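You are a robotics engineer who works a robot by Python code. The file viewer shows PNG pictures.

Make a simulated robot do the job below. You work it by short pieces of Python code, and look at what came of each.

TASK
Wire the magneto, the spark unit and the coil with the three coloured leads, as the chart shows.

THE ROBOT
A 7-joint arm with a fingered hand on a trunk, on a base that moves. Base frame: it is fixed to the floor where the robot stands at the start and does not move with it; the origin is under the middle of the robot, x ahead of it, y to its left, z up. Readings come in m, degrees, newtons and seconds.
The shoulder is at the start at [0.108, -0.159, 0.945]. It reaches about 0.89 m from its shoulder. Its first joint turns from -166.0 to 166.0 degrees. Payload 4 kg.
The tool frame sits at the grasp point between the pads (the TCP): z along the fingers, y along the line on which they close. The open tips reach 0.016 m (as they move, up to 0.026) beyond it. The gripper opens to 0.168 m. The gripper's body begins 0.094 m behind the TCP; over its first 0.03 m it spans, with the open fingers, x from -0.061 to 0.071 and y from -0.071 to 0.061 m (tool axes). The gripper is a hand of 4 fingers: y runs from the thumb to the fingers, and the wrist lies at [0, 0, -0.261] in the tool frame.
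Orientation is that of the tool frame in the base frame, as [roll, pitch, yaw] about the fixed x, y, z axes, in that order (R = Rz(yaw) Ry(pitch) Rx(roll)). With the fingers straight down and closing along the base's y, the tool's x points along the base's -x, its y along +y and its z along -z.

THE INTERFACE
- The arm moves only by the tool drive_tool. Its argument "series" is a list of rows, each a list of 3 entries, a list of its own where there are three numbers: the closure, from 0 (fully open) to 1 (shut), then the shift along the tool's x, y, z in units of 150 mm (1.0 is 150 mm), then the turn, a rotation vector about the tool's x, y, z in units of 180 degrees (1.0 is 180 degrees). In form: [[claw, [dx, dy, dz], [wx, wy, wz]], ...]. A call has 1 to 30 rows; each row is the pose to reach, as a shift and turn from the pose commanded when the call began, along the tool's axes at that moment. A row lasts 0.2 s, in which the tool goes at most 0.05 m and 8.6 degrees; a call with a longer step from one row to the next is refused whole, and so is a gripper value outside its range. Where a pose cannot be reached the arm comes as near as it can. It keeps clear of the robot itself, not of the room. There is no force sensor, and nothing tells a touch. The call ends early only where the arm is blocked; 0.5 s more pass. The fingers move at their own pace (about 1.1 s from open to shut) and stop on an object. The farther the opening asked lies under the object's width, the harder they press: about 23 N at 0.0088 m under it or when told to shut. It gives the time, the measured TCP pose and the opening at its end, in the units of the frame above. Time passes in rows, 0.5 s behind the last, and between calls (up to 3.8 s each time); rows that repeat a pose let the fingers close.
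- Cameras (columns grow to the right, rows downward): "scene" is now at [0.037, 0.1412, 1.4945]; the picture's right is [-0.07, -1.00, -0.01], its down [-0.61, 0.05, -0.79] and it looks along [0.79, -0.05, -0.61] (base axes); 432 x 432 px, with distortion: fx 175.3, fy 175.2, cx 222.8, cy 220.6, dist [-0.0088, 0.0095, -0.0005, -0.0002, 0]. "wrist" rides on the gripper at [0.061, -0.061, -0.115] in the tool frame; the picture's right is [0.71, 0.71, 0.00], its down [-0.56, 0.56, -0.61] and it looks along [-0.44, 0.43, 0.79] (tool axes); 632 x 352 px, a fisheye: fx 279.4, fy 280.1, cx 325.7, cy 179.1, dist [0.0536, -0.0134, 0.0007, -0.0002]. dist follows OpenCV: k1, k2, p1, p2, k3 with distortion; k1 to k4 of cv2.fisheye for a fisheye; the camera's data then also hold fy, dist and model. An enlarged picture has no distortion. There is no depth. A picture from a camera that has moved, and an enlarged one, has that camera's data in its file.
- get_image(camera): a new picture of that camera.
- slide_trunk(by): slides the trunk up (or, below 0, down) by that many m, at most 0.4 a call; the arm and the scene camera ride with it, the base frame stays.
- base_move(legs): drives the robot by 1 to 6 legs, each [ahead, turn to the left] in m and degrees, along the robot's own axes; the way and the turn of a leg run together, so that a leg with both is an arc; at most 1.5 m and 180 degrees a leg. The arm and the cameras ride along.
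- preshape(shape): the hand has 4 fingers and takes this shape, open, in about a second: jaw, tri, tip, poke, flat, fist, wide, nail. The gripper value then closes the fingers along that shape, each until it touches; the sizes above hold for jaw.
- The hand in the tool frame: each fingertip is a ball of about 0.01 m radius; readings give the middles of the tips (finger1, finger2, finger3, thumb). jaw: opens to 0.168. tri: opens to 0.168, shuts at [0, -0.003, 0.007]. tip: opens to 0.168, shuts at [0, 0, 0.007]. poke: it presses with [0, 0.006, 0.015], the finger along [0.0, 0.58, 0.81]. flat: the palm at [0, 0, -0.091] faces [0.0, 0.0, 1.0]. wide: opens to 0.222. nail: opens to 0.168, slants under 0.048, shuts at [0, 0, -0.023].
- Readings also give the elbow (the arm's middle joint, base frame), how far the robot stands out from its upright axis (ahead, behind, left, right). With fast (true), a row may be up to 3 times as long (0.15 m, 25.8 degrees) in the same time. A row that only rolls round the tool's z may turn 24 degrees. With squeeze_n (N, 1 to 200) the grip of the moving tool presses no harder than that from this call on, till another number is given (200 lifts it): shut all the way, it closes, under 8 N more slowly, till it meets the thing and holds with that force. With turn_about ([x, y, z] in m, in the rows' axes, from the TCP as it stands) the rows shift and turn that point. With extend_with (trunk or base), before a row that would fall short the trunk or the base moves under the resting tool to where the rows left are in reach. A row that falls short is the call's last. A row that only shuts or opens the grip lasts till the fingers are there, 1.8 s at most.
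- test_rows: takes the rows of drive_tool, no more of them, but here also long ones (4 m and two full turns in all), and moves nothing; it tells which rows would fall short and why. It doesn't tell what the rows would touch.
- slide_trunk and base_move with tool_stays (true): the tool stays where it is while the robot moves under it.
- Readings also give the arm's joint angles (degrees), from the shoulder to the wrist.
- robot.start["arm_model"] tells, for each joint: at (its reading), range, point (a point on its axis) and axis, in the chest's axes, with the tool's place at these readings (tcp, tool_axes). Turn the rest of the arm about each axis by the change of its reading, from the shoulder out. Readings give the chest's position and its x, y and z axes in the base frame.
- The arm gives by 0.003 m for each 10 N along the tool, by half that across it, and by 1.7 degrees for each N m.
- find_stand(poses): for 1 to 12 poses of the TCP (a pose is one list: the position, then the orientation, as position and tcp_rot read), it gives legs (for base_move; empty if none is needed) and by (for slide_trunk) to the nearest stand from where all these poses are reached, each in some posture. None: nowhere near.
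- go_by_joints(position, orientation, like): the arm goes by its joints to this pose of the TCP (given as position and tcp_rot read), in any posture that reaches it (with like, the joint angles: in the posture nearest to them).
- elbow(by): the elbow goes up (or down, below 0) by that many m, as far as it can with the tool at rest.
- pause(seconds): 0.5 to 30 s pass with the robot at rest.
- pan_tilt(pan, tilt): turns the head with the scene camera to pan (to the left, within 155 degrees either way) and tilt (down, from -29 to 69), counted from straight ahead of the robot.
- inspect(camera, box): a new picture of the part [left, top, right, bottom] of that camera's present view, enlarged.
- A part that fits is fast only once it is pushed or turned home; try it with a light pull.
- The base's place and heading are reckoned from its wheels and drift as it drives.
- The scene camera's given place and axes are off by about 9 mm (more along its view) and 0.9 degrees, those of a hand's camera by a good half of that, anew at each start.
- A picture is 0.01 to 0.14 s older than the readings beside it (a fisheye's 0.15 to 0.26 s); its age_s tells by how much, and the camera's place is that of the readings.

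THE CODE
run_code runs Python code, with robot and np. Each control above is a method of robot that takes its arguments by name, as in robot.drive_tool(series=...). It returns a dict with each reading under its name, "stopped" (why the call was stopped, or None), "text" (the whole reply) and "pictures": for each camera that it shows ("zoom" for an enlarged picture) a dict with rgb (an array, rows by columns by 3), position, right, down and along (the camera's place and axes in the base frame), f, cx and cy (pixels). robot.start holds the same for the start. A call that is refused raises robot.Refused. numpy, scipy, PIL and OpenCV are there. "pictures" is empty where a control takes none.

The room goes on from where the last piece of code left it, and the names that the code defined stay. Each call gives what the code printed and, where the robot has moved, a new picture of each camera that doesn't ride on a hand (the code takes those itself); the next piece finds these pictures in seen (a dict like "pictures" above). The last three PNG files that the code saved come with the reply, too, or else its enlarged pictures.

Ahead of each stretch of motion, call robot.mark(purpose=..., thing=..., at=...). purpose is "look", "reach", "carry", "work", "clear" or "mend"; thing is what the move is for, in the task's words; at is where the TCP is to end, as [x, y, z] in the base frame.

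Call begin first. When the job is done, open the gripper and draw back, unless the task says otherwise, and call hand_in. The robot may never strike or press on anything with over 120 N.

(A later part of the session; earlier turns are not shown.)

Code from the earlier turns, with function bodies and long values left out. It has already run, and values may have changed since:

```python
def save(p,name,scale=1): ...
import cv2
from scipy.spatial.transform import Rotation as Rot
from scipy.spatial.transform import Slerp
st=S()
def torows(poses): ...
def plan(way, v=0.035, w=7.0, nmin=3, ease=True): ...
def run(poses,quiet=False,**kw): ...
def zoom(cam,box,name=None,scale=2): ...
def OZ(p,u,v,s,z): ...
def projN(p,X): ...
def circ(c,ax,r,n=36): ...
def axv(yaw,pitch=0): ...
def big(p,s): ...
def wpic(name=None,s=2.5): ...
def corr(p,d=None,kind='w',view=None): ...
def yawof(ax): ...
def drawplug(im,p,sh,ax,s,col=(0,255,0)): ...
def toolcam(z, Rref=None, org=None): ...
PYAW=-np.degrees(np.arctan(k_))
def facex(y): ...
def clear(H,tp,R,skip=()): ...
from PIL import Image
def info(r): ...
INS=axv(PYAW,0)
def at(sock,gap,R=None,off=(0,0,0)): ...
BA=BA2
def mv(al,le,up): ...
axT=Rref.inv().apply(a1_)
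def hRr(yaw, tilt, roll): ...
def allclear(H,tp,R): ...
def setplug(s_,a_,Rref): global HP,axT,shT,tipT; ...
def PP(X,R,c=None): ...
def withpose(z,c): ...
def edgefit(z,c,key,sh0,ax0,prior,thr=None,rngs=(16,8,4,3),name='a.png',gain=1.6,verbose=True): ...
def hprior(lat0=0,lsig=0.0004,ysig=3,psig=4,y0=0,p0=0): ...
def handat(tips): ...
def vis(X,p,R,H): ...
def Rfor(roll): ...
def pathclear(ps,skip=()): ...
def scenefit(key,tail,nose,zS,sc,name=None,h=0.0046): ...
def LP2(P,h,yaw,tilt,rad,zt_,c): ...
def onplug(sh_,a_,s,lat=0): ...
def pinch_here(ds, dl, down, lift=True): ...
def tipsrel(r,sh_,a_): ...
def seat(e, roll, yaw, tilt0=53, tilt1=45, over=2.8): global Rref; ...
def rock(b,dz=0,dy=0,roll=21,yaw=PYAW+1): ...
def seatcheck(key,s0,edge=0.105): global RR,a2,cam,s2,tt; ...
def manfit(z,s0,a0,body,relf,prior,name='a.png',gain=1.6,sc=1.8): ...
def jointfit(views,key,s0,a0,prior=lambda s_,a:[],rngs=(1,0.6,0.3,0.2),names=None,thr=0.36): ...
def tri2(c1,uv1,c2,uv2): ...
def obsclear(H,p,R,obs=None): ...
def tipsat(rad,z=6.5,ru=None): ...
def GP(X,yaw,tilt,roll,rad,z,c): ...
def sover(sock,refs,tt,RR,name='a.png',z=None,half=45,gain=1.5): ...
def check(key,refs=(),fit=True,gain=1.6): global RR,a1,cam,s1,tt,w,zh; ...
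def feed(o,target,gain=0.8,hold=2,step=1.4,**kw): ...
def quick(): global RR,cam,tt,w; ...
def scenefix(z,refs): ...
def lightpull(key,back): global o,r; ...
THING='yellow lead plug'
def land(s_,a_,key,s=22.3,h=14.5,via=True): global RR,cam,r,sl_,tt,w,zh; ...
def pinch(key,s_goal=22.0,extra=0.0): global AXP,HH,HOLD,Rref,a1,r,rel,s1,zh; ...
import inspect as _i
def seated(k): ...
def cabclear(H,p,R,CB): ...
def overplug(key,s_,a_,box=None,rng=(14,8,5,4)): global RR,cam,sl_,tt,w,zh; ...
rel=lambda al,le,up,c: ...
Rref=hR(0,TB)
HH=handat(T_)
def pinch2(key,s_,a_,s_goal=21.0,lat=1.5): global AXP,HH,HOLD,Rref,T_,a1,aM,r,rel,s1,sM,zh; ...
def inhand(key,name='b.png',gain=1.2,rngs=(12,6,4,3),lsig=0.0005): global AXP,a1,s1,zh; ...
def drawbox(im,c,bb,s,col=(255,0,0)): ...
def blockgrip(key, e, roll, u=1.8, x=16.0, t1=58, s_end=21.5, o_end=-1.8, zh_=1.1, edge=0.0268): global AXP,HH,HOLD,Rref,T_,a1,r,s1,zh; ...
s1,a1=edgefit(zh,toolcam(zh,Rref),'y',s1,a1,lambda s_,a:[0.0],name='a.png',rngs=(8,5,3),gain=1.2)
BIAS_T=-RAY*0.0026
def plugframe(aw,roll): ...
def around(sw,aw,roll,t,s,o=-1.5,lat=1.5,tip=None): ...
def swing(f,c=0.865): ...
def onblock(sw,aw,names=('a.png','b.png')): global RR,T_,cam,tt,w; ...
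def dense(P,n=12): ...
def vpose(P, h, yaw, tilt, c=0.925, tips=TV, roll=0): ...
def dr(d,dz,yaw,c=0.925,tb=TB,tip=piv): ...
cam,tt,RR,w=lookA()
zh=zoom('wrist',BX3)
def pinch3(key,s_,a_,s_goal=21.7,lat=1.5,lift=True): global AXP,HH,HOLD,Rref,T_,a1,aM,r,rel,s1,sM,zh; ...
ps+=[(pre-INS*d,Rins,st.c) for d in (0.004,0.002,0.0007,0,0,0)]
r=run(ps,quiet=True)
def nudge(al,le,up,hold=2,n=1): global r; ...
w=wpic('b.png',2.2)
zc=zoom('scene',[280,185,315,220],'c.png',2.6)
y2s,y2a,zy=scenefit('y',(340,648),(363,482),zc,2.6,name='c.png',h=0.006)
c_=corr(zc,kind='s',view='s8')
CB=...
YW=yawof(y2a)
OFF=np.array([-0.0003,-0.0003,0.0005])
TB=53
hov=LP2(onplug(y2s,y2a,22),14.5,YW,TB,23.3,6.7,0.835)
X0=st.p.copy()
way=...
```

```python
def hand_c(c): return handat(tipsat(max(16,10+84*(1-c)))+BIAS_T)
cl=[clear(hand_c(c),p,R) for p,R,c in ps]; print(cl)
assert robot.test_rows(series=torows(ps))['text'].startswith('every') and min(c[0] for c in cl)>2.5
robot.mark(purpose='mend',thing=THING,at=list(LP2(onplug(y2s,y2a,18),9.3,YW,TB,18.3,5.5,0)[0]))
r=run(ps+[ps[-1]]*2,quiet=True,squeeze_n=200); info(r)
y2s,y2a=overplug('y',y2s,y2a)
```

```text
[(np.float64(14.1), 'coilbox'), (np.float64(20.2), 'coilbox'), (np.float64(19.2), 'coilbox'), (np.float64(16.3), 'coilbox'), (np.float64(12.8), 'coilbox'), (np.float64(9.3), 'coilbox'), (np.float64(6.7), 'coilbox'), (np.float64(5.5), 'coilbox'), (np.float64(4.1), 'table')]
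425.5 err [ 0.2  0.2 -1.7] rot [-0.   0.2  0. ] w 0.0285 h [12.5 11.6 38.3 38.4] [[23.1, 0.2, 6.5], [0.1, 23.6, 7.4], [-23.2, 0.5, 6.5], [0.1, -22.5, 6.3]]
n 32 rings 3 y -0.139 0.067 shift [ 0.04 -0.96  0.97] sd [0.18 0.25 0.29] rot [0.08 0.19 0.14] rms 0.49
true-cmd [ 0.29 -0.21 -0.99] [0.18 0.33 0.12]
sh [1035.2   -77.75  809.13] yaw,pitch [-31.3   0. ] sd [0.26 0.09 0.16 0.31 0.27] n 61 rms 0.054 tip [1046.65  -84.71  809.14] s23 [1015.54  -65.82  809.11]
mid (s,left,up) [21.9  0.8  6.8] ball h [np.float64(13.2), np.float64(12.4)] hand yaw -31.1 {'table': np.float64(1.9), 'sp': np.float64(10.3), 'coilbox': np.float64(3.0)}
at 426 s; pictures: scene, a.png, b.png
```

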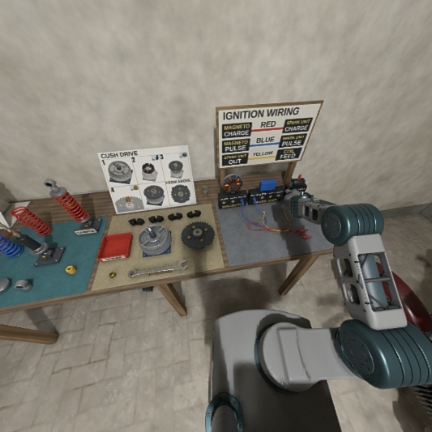

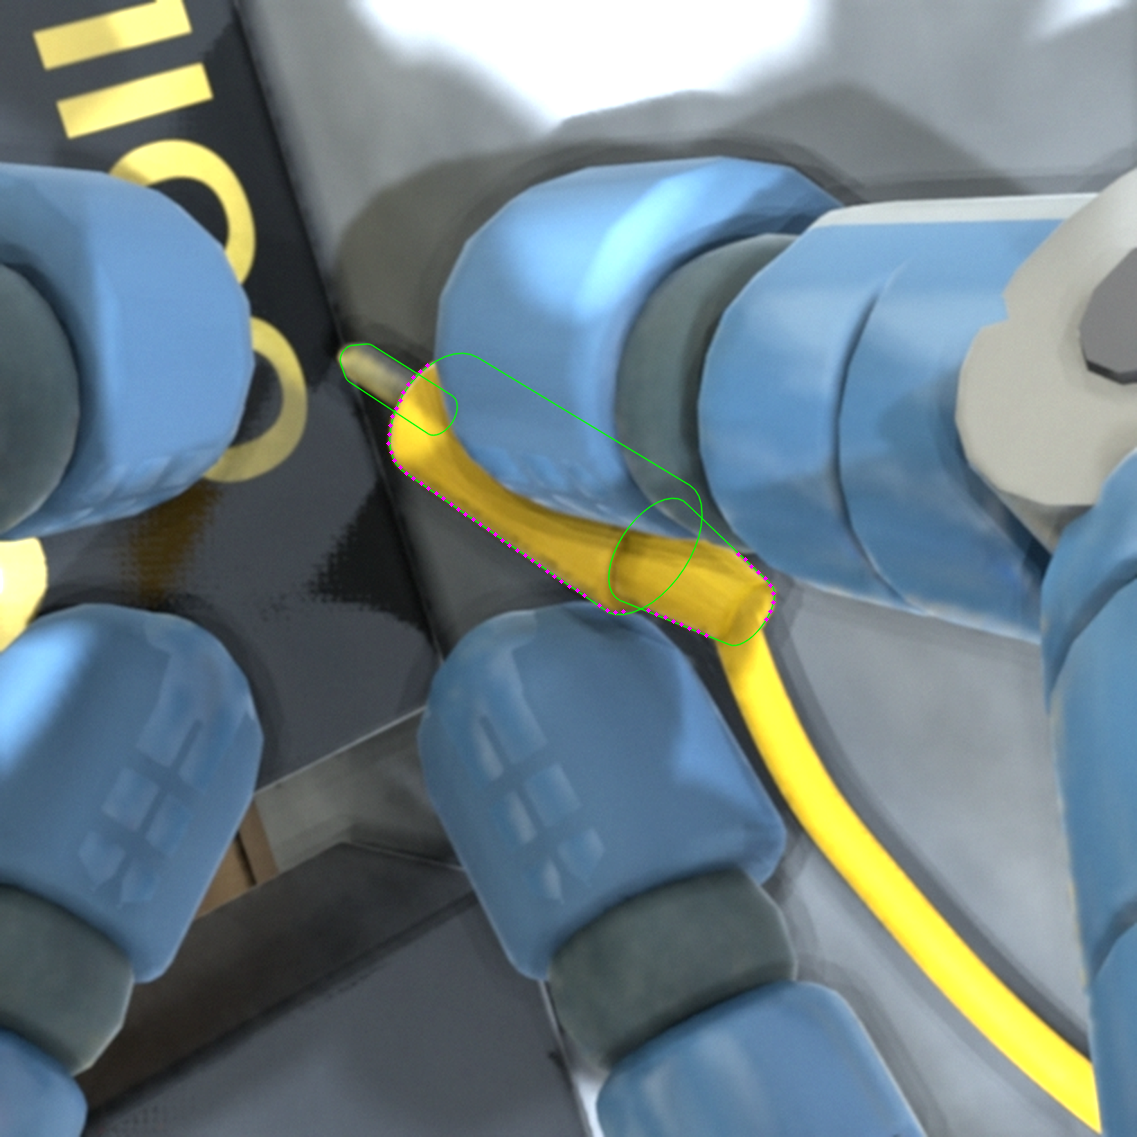

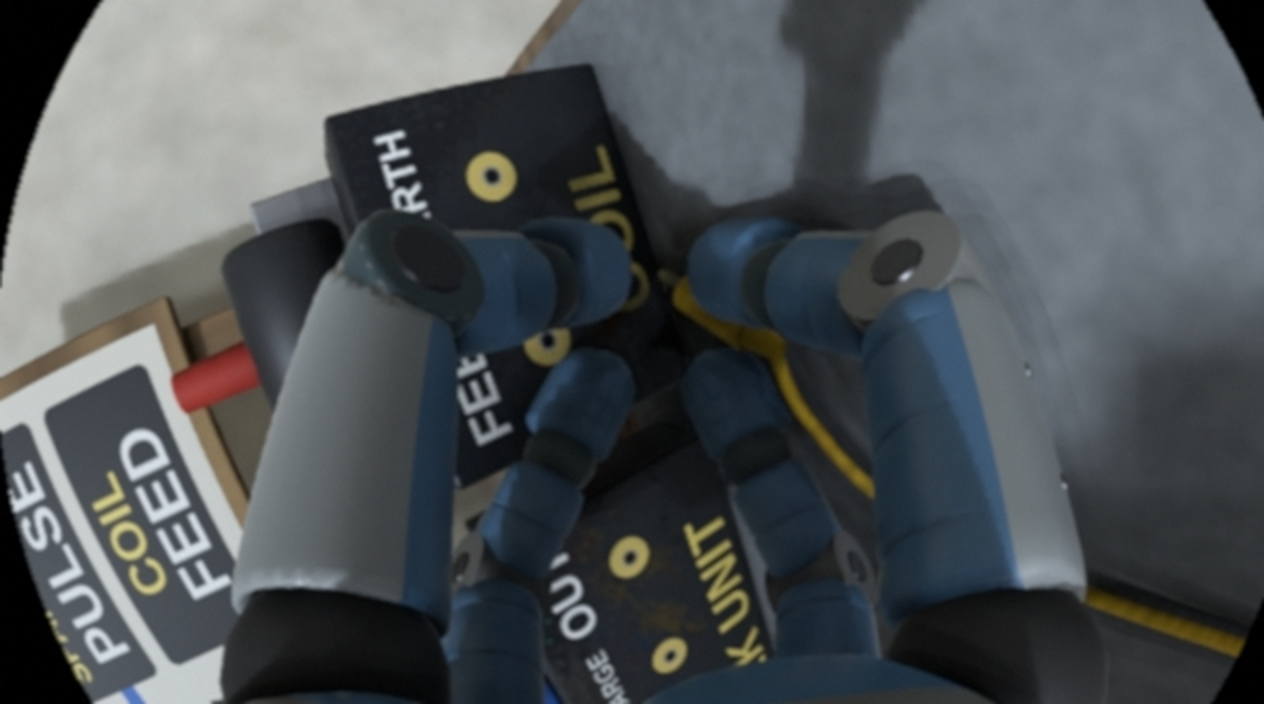

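```python
src=_i.getsource(pinch3).replace("def pinch3(key,s_,a_,s_goal=21.7,lat=1.5,lift=True)","def pinch4(key,s_,a_,s_goal=19.3,lat=1.7,CH=0.886)").replace("[rel(0,0,-2.5,0.89),rel(0,0,-3.2,0.918)]","[rel(0,0,-2.3,CH),rel(0,0,-2.9,CH)]").replace("u-3.2,0.918","u-3.0,CH").replace("[16.5,-2.0,-16.8]","[14.5,-2.0,-16.8]")
exec(src); PINCH4_SRC=src
YW=yawof(y2a); pinch4('y',y2s,y2a)
```

```text
426.8 err [-1.2 -0.6  0.7] rot [-0.   0.2  0. ] w 0.0249 h [10.2  9.6 27.7 28.2] [[16.7, 0.3, 4.4], [0.2, 17.1, 5.0], [-9.7, 0.0, 0.2], [0.6, -14.0, 3.0]]
427.6 err [-0.4  1.   2.5] rot [-0.1  0.1  0.1] w 0.024 h [ 9.2  9.3 28.6 30.6] [[18.2, 0.3, 4.8], [0.2, 18.1, 4.7], [-14.9, 0.3, 3.6], [-0.3, -18.2, 4.0]]
n 24 rings 3 y -0.139 0.06 shift [0.73 1.25 0.11] sd [0.2 0.3 0.3] rot [ 0.16  0.09 -0.05] rms 0.5
true-cmd [-0.19  0.76  2.35] [0.13 0.19 0.11]
sh [1035.44  -77.64  809.09] yaw,pitch [-31.7   0.1] sd [0.28 0.1  0.16 0.34 0.27] n 51 rms 0.065 tip [1046.84  -84.68  809.11] s23 [1015.88  -65.55  809.06]
mid (s,left,up) [19.8  1.9  3.3] ball h [np.float64(9.1), np.float64(9.3)] hand yaw -31.2 {'table': np.float64(-1.2), 'sp': np.float64(10.4), 'coilbox': np.float64(8.6)}
on mat [ 15.7427  -2.0854 -16.4427] -0.5697004437901064
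429.1 err [-0.2 -0.4 -1.2] rot [-0.   0.2  0.1] w 0.0238 h [17.9 19.  38.2 40.2] [[18.5, -0.1, 6.6], [0.2, 18.1, 4.7], [-14.9, 0.3, 3.6], [-0.3, -18.2, 4.0]]
sh [ 16.27  -1.48 -17.35] yaw,pitch [0.  0.8] sd [0.41 0.31 0.28 0.47 0.5 ] n 100 rms 0.05 tip [ 29.67  -1.48 -17.17] s23 [ -6.73  -1.49 -17.67]
s,lat,o [19.5  1.2  3.6] half-gap 12.94
at 429 s; pictures: scene, a.png, b.png
```

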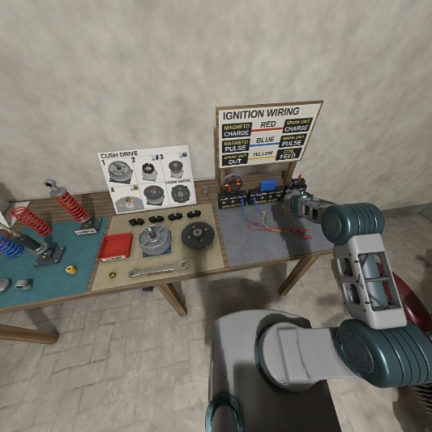

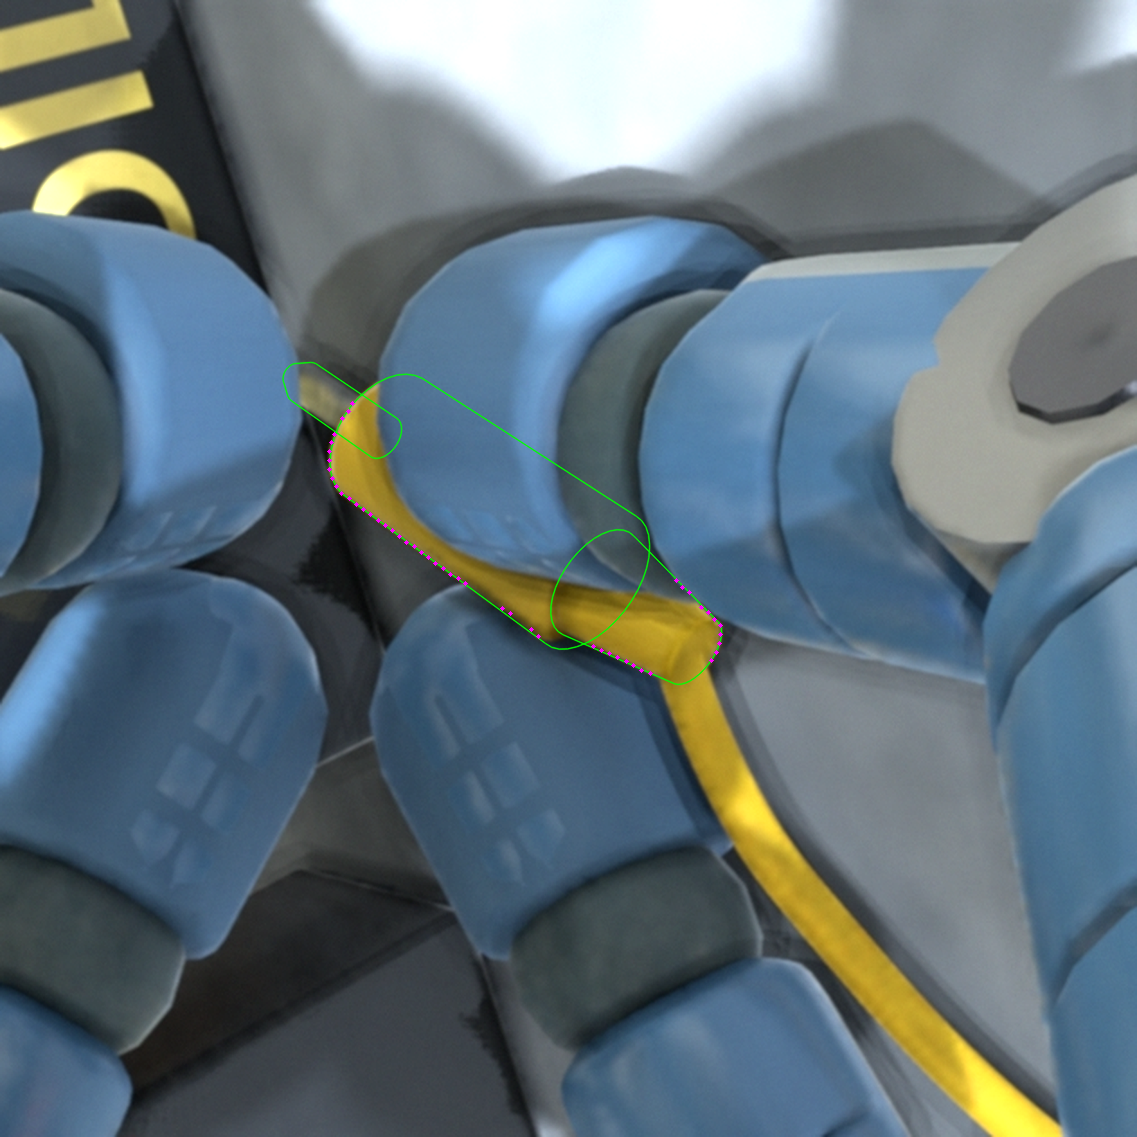

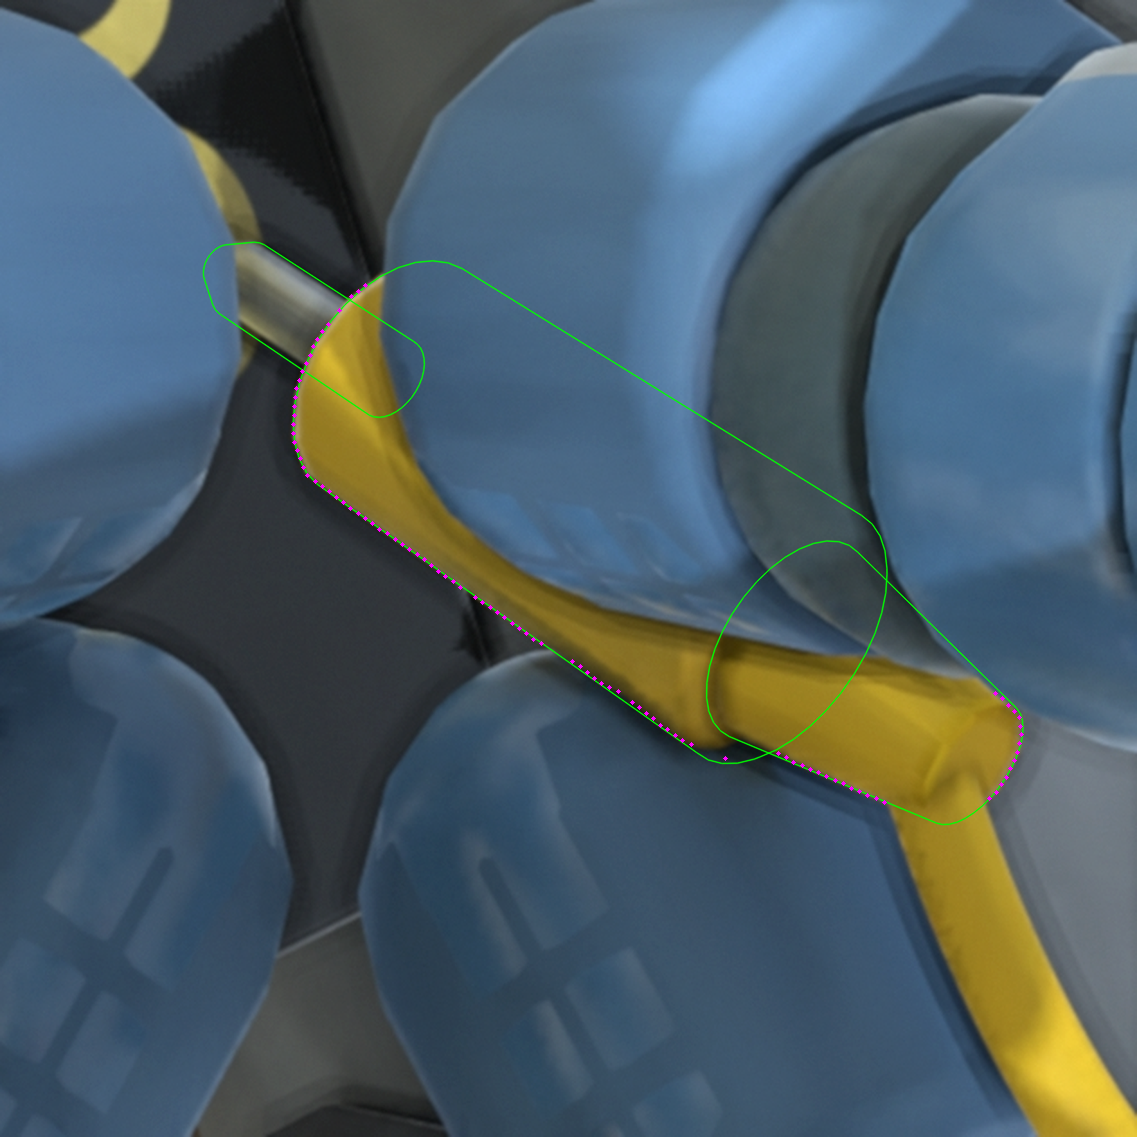

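```python
s1,a1=edgefit(zh,toolcam(zh,Rref),'y',s1,a1,hprior(-0.0019,0.0003,0.6,1.0,-0.4,0.3),name=None,rngs=(6,4,3)); setplug(s1,a1,Rref); AXP=shT-axT*0.021; HOLD=np.vstack([HH,HP])
SK='cF'; ROLL=-22; Rins=Rfor(ROLL); print(allclear(HH,at(SK,-0.006,Rins),Rins),vis(BA['L'][SK],at(SK,0.002,Rins),Rins,HH))
pre=at(SK,0.0028)+[0.0004,-0.0004,0.0]; X0=st.p+st.R.apply(AXP); sl=Slerp([0,1],Rot.concatenate([st.R,Rins]))
way=[PP(X0+[-0.006,-0.004,0.017],sl(0.55)),(pre-INS*0.011,Rins,st.c),(pre-INS*0.005,Rins,st.c)]
ps=plan(way,v=0.009,w=6.5); ps+=[(pre-INS*d,Rins,st.c) for d in (0.003,0.0012,0,0,0)]; print(len(ps),pathclear(ps)); assert pathclear(ps)[0]>2 and robot.test_rows(series=torows(ps))['text'].startswith('every')
robot.mark(purpose='carry',thing='yellow lead plug to coil FEED',at=list(pre))
r=run(ps,quiet=True); info(r)
o=check('y',gain=1.1)
```

```text
sh [ 16.07  -1.65 -17.21] yaw,pitch [0.2 0.6] sd [0.24 0.19 0.17 0.3  0.32] n 101 rms 0.051 tip [ 29.47  -1.61 -17.08] s23 [ -6.93  -1.72 -17.44]
{'coilbox': np.float64(2.9), 'coil': np.float64(13.9)} 5.7
14 (np.float64(2.3), 'coilbox', 11)
432.0 err [-1.8 -0.5 -0.4] rot [-0.2  0.  -0.2] w 0.0238 h [42.8 53.5 70.5 63.7] [[18.5, -0.1, 6.6], [0.2, 18.1, 4.7], [-14.9, 0.3, 3.6], [-0.3, -18.2, 4.0]]
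sh [ 16.06  -1.77 -17.14] yaw,pitch [0.2 1.3] sd [0.24 0.2  0.18 0.3  0.31] n 81 rms 0.039 tip [ 29.46  -1.73 -16.84] s23 [ -6.93  -1.83 -17.64]
n 21 rings 1 y -0.139 0.027 shift [-0.67  1.83  0.33] sd [0.37 0.17 0.28] rot [ 0.25  0.13 -0.16] rms 0.83
true-cmd [-0.63  1.03 -0.35] [ 0.    0.17 -0.3 ]
tip along,left,up [-3.07  0.28 -0.27] yaw,pitch err -0.6 0.5
at 432 s; pictures: scene, b.png, a.png
```

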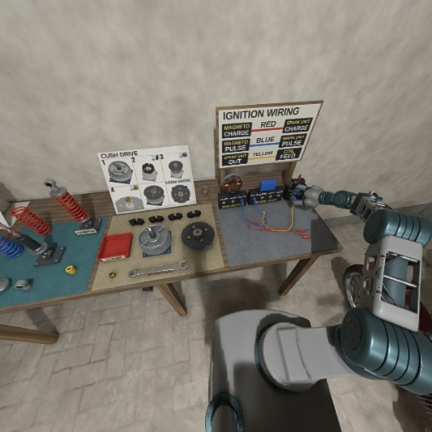

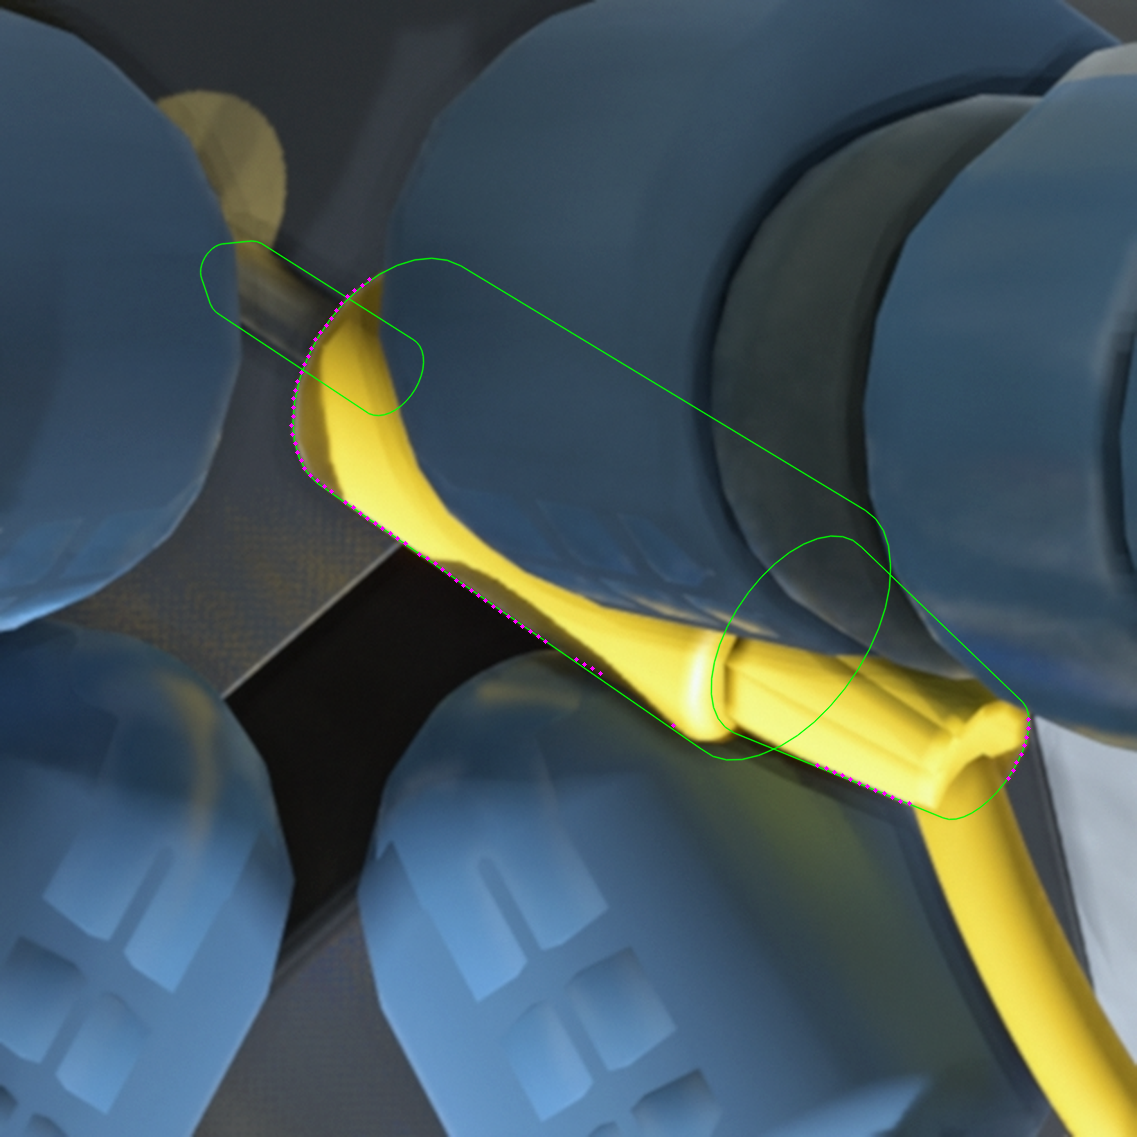

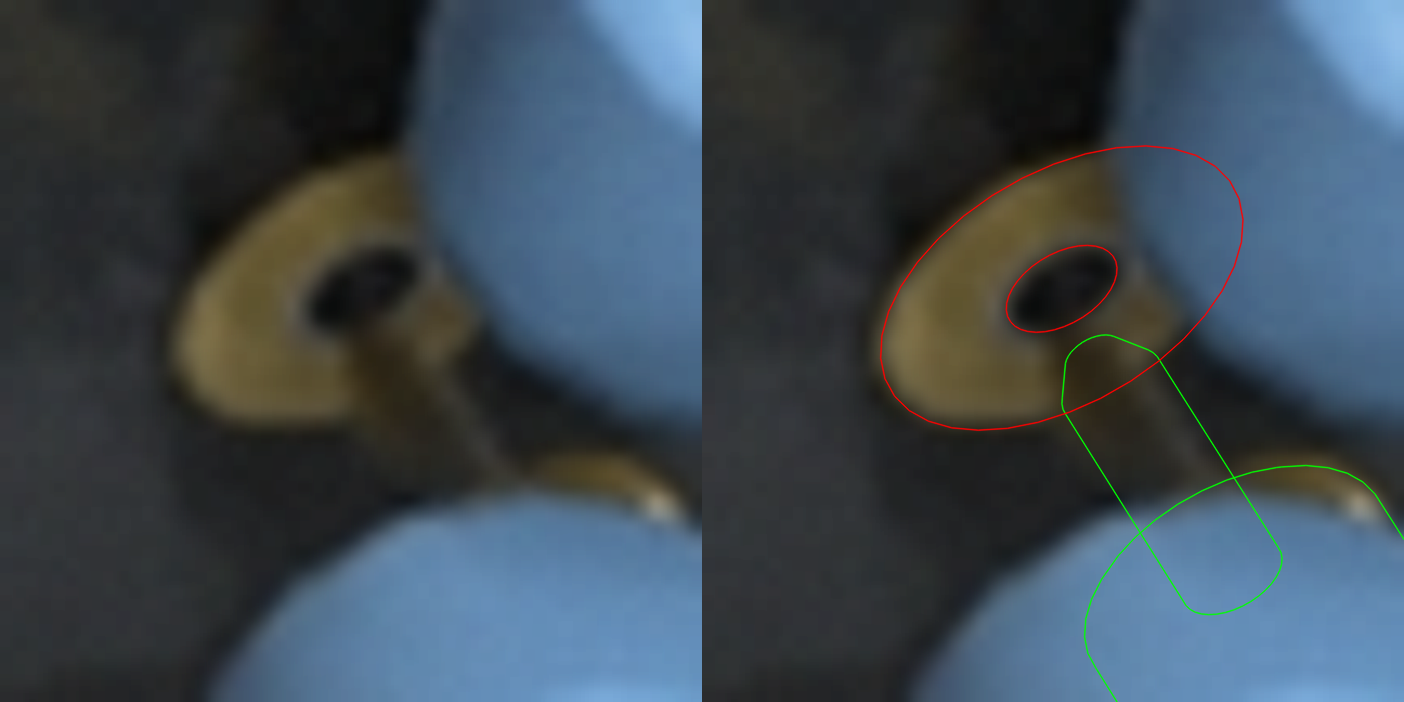

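```python
robot.mark(purpose='work',thing='yellow lead plug into coil FEED',at=list(st.p+mv(16,0,0.3)))
nudge(2.2,0,0.4,n=2); o=check('y',gain=1.1)
```

```text
432.9 err [-0.2 -1.5 -0.3] rot [-0.2  0.  -0.2] w 0.0238 h [43.3 54.  71.  64.2] [[18.5, -0.1, 6.6], [0.2, 18.1, 4.7], [-14.9, 0.3, 3.6], [-0.3, -18.2, 4.0]]
sh [ 16.06  -1.78 -17.13] yaw,pitch [0.1 1.3] sd [0.24 0.19 0.18 0.31 0.32] n 81 rms 0.041 tip [ 29.46  -1.75 -16.82] s23 [ -6.93  -1.83 -17.65]
n 20 rings 1 y -0.139 0.027 shift [-0.25  2.62  0.99] sd [0.37 0.17 0.3 ] rot [ 0.19  0.24 -0.18] rms 0.86
true-cmd [ 0.08  0.63 -0.44] [ 0.02  0.28 -0.33]
tip along,left,up [-0.19 -0.14  0.01] yaw,pitch err -0.6 0.4
at 433 s; pictures: scene, b.png, a.png
```

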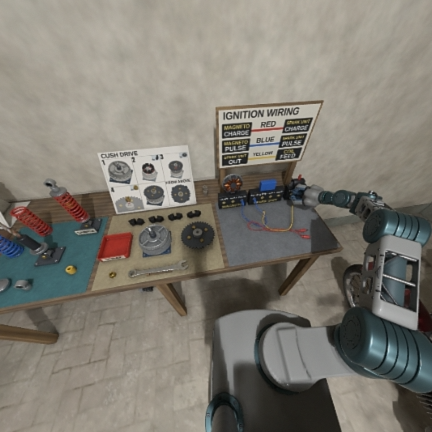

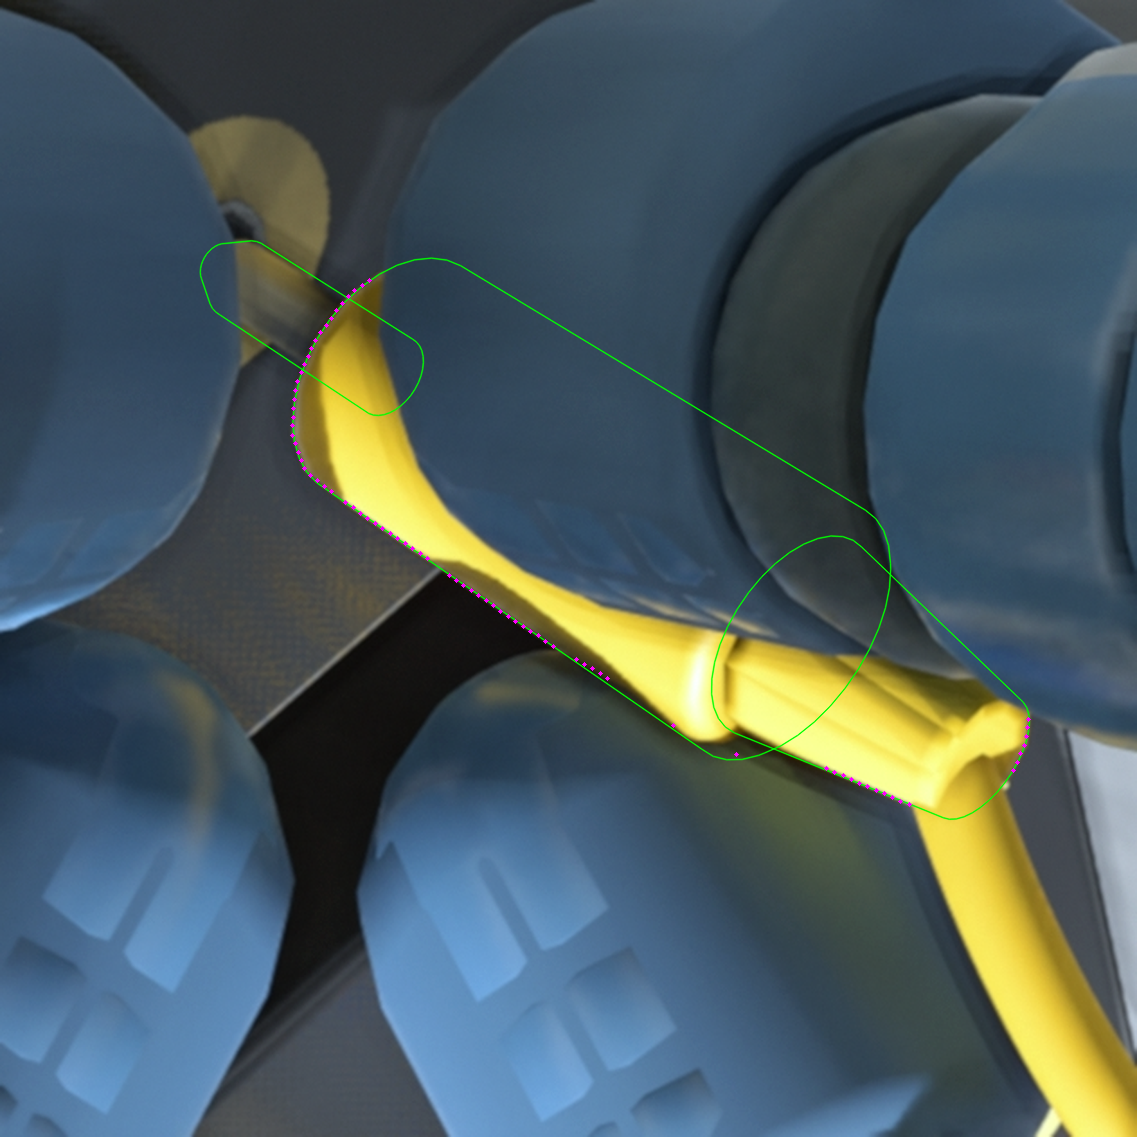

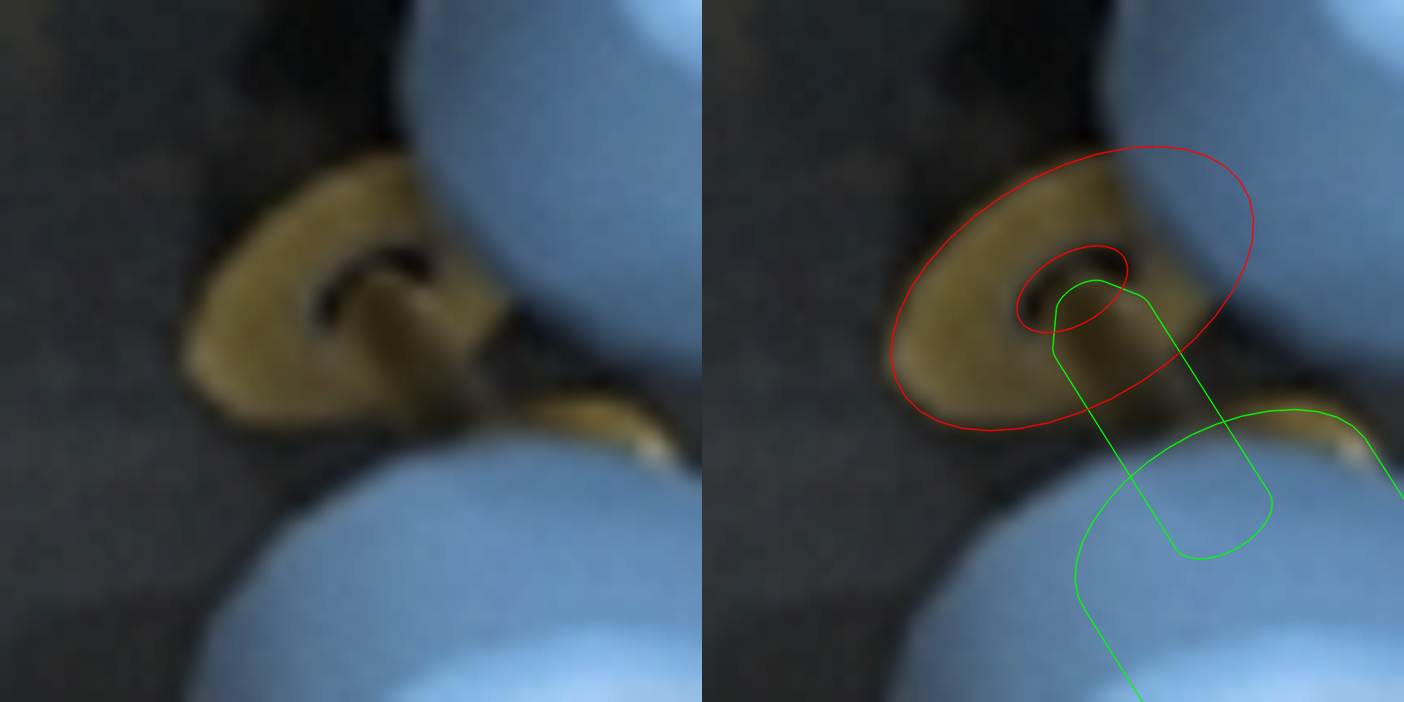

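```python
def wover(name='c.png',box=[303,120,348,165],gain=2.0,L=None):
    z=zoom('wrist',box); c=withpose(z,cam); A=np.clip(big(z,1.2).astype(float)*gain,0,255).astype(np.uint8); B=A.copy(); drawplug(B,c,tt+RR.apply(shT),RR.apply(axT),1.2)
    for rad in (0.0001,0.002,0.0072):
        uv=(projN(c,circ(BA['L'][SK] if L is None else L,INS,rad))+.5)*1.2-.5; cv2.polylines(B,[(uv*16).astype(np.int32)],True,(255,0,0),1,cv2.LINE_AA,4)
    Image.fromarray(np.hstack([A,B])).save(name); return z,c
zq,cq=wover()
```

```text
at 433 s; pictures: c.png
```

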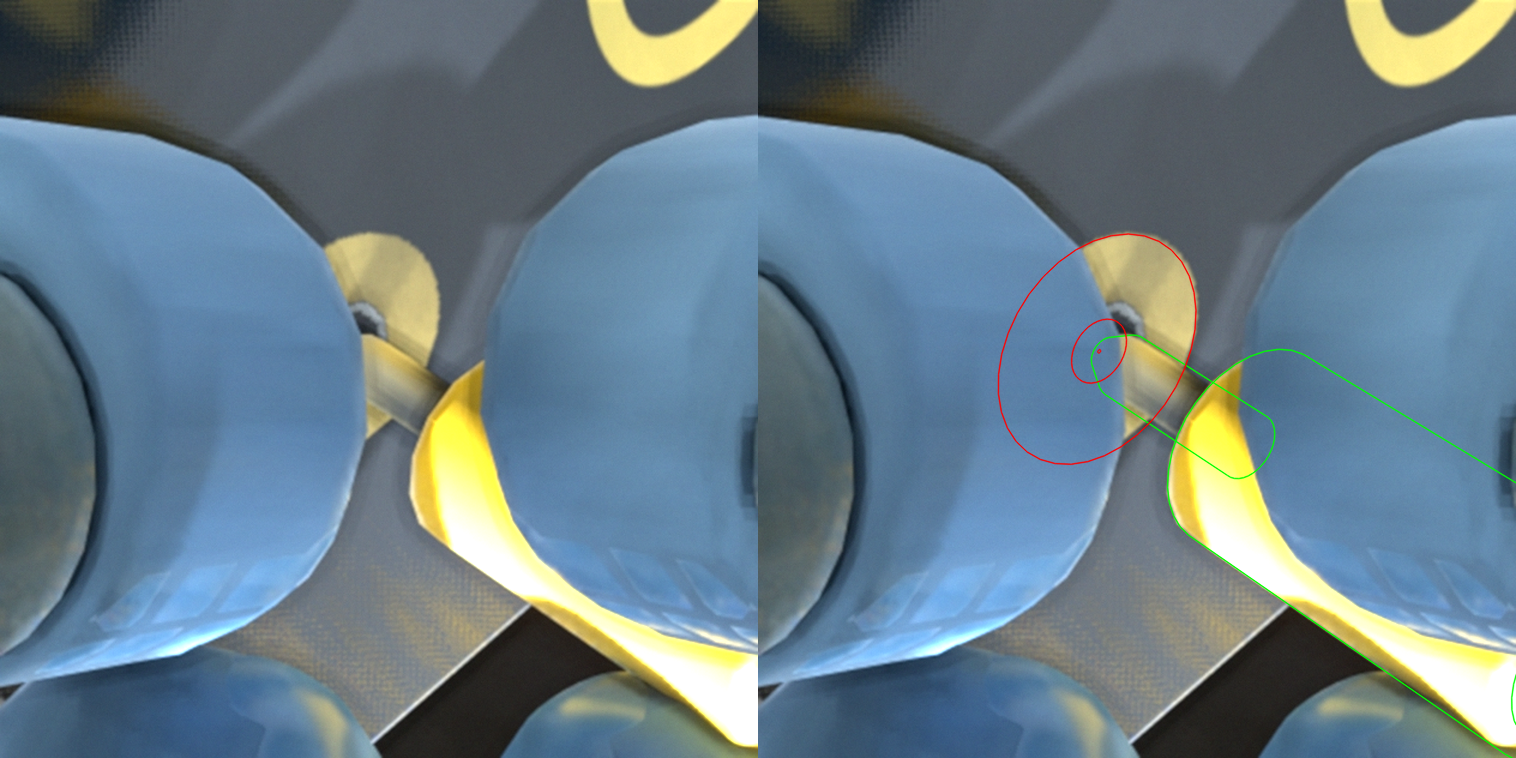

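```python
nudge(5.0,0.15,0.0,n=4,hold=1); o=check('y',gain=1.1)
```

```text
434.4 err [ 0.6 -1.4 -0.2] rot [-0.2  0.  -0.2] w 0.0202 h [47.4 54.8 70.7 62.6] [[14.9, 0.0, 4.5], [0.3, 14.8, 4.8], [-15.3, 0.0, 5.1], [0.1, -18.5, 6.5]]
sh [ 17.62  -1.78 -19.67] yaw,pitch [0.1 1.3] sd [1.61 0.41 1.55 0.7  0.7 ] n 4 rms 0.04 tip [ 31.02  -1.74 -19.37] s23 [ -5.37  -1.83 -20.2 ]
n 21 rings 1 y -0.139 0.047 shift [-0.72  2.45  0.67] sd [0.3  0.13 0.27] rot [ 0.22  0.3  -0.13] rms 0.7
true-cmd [0.36 0.35 0.4 ] [ 0.03  0.32 -0.31]
tip along,left,up [ 6.61  0.69 -1.56] yaw,pitch err -0.6 0.4
at 434 s; pictures: scene, b.png, a.png
```

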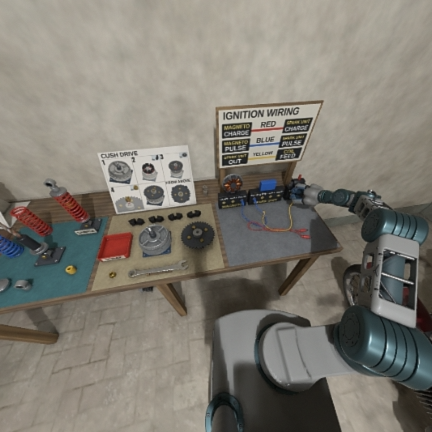

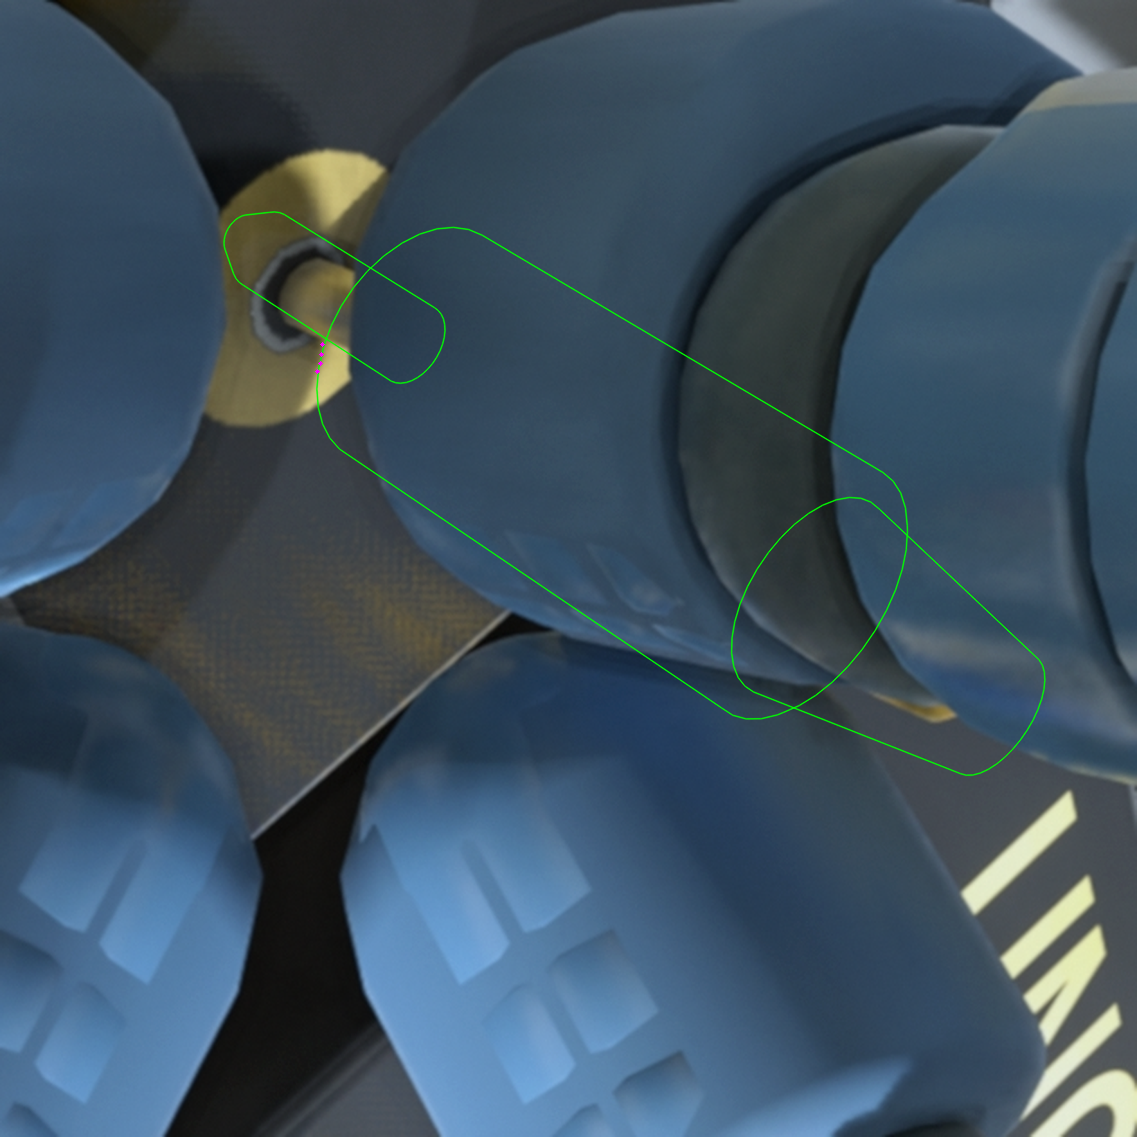

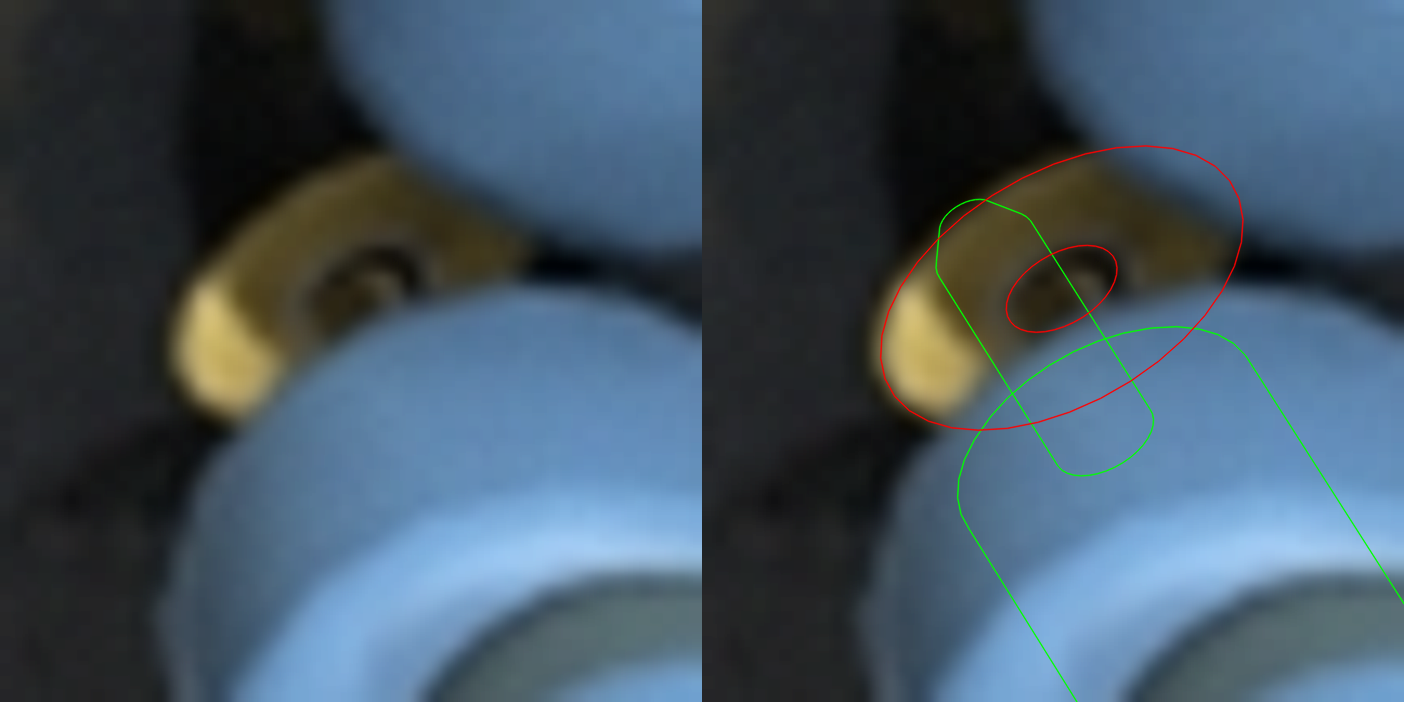

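```python
zq=zoom('wrist',[300,105,420,225]); cq=withpose(zq,cam); L=BA['L'][SK]
im=np.clip(big(zq,1.8).astype(float)*1.8,0,255).astype(np.uint8)
for pit,col in ((10,(0,255,0)),(18,(255,0,255))):
    a=axv(PYAW,pit); drawplug(im,cq,L-a*0.009,a,1.8,col)
Image.fromarray(im).save('a.png')
zq2=zoom('scene',[283,187,305,209]); cq2=scenefix(zq2,()); im=np.clip(big(zq2,2.6).astype(float)*1.5,0,255).astype(np.uint8)
for pit,col in ((10,(0,255,0)),(18,(255,0,255))):
    a=axv(PYAW,pit); drawplug(im,cq2,L-a*0.009,a,2.6,col)
Image.fromarray(im).save('b.png'); save(w,'c.png',2.2)
```

```text
at 434 s; pictures: a.png, b.png, c.png
```

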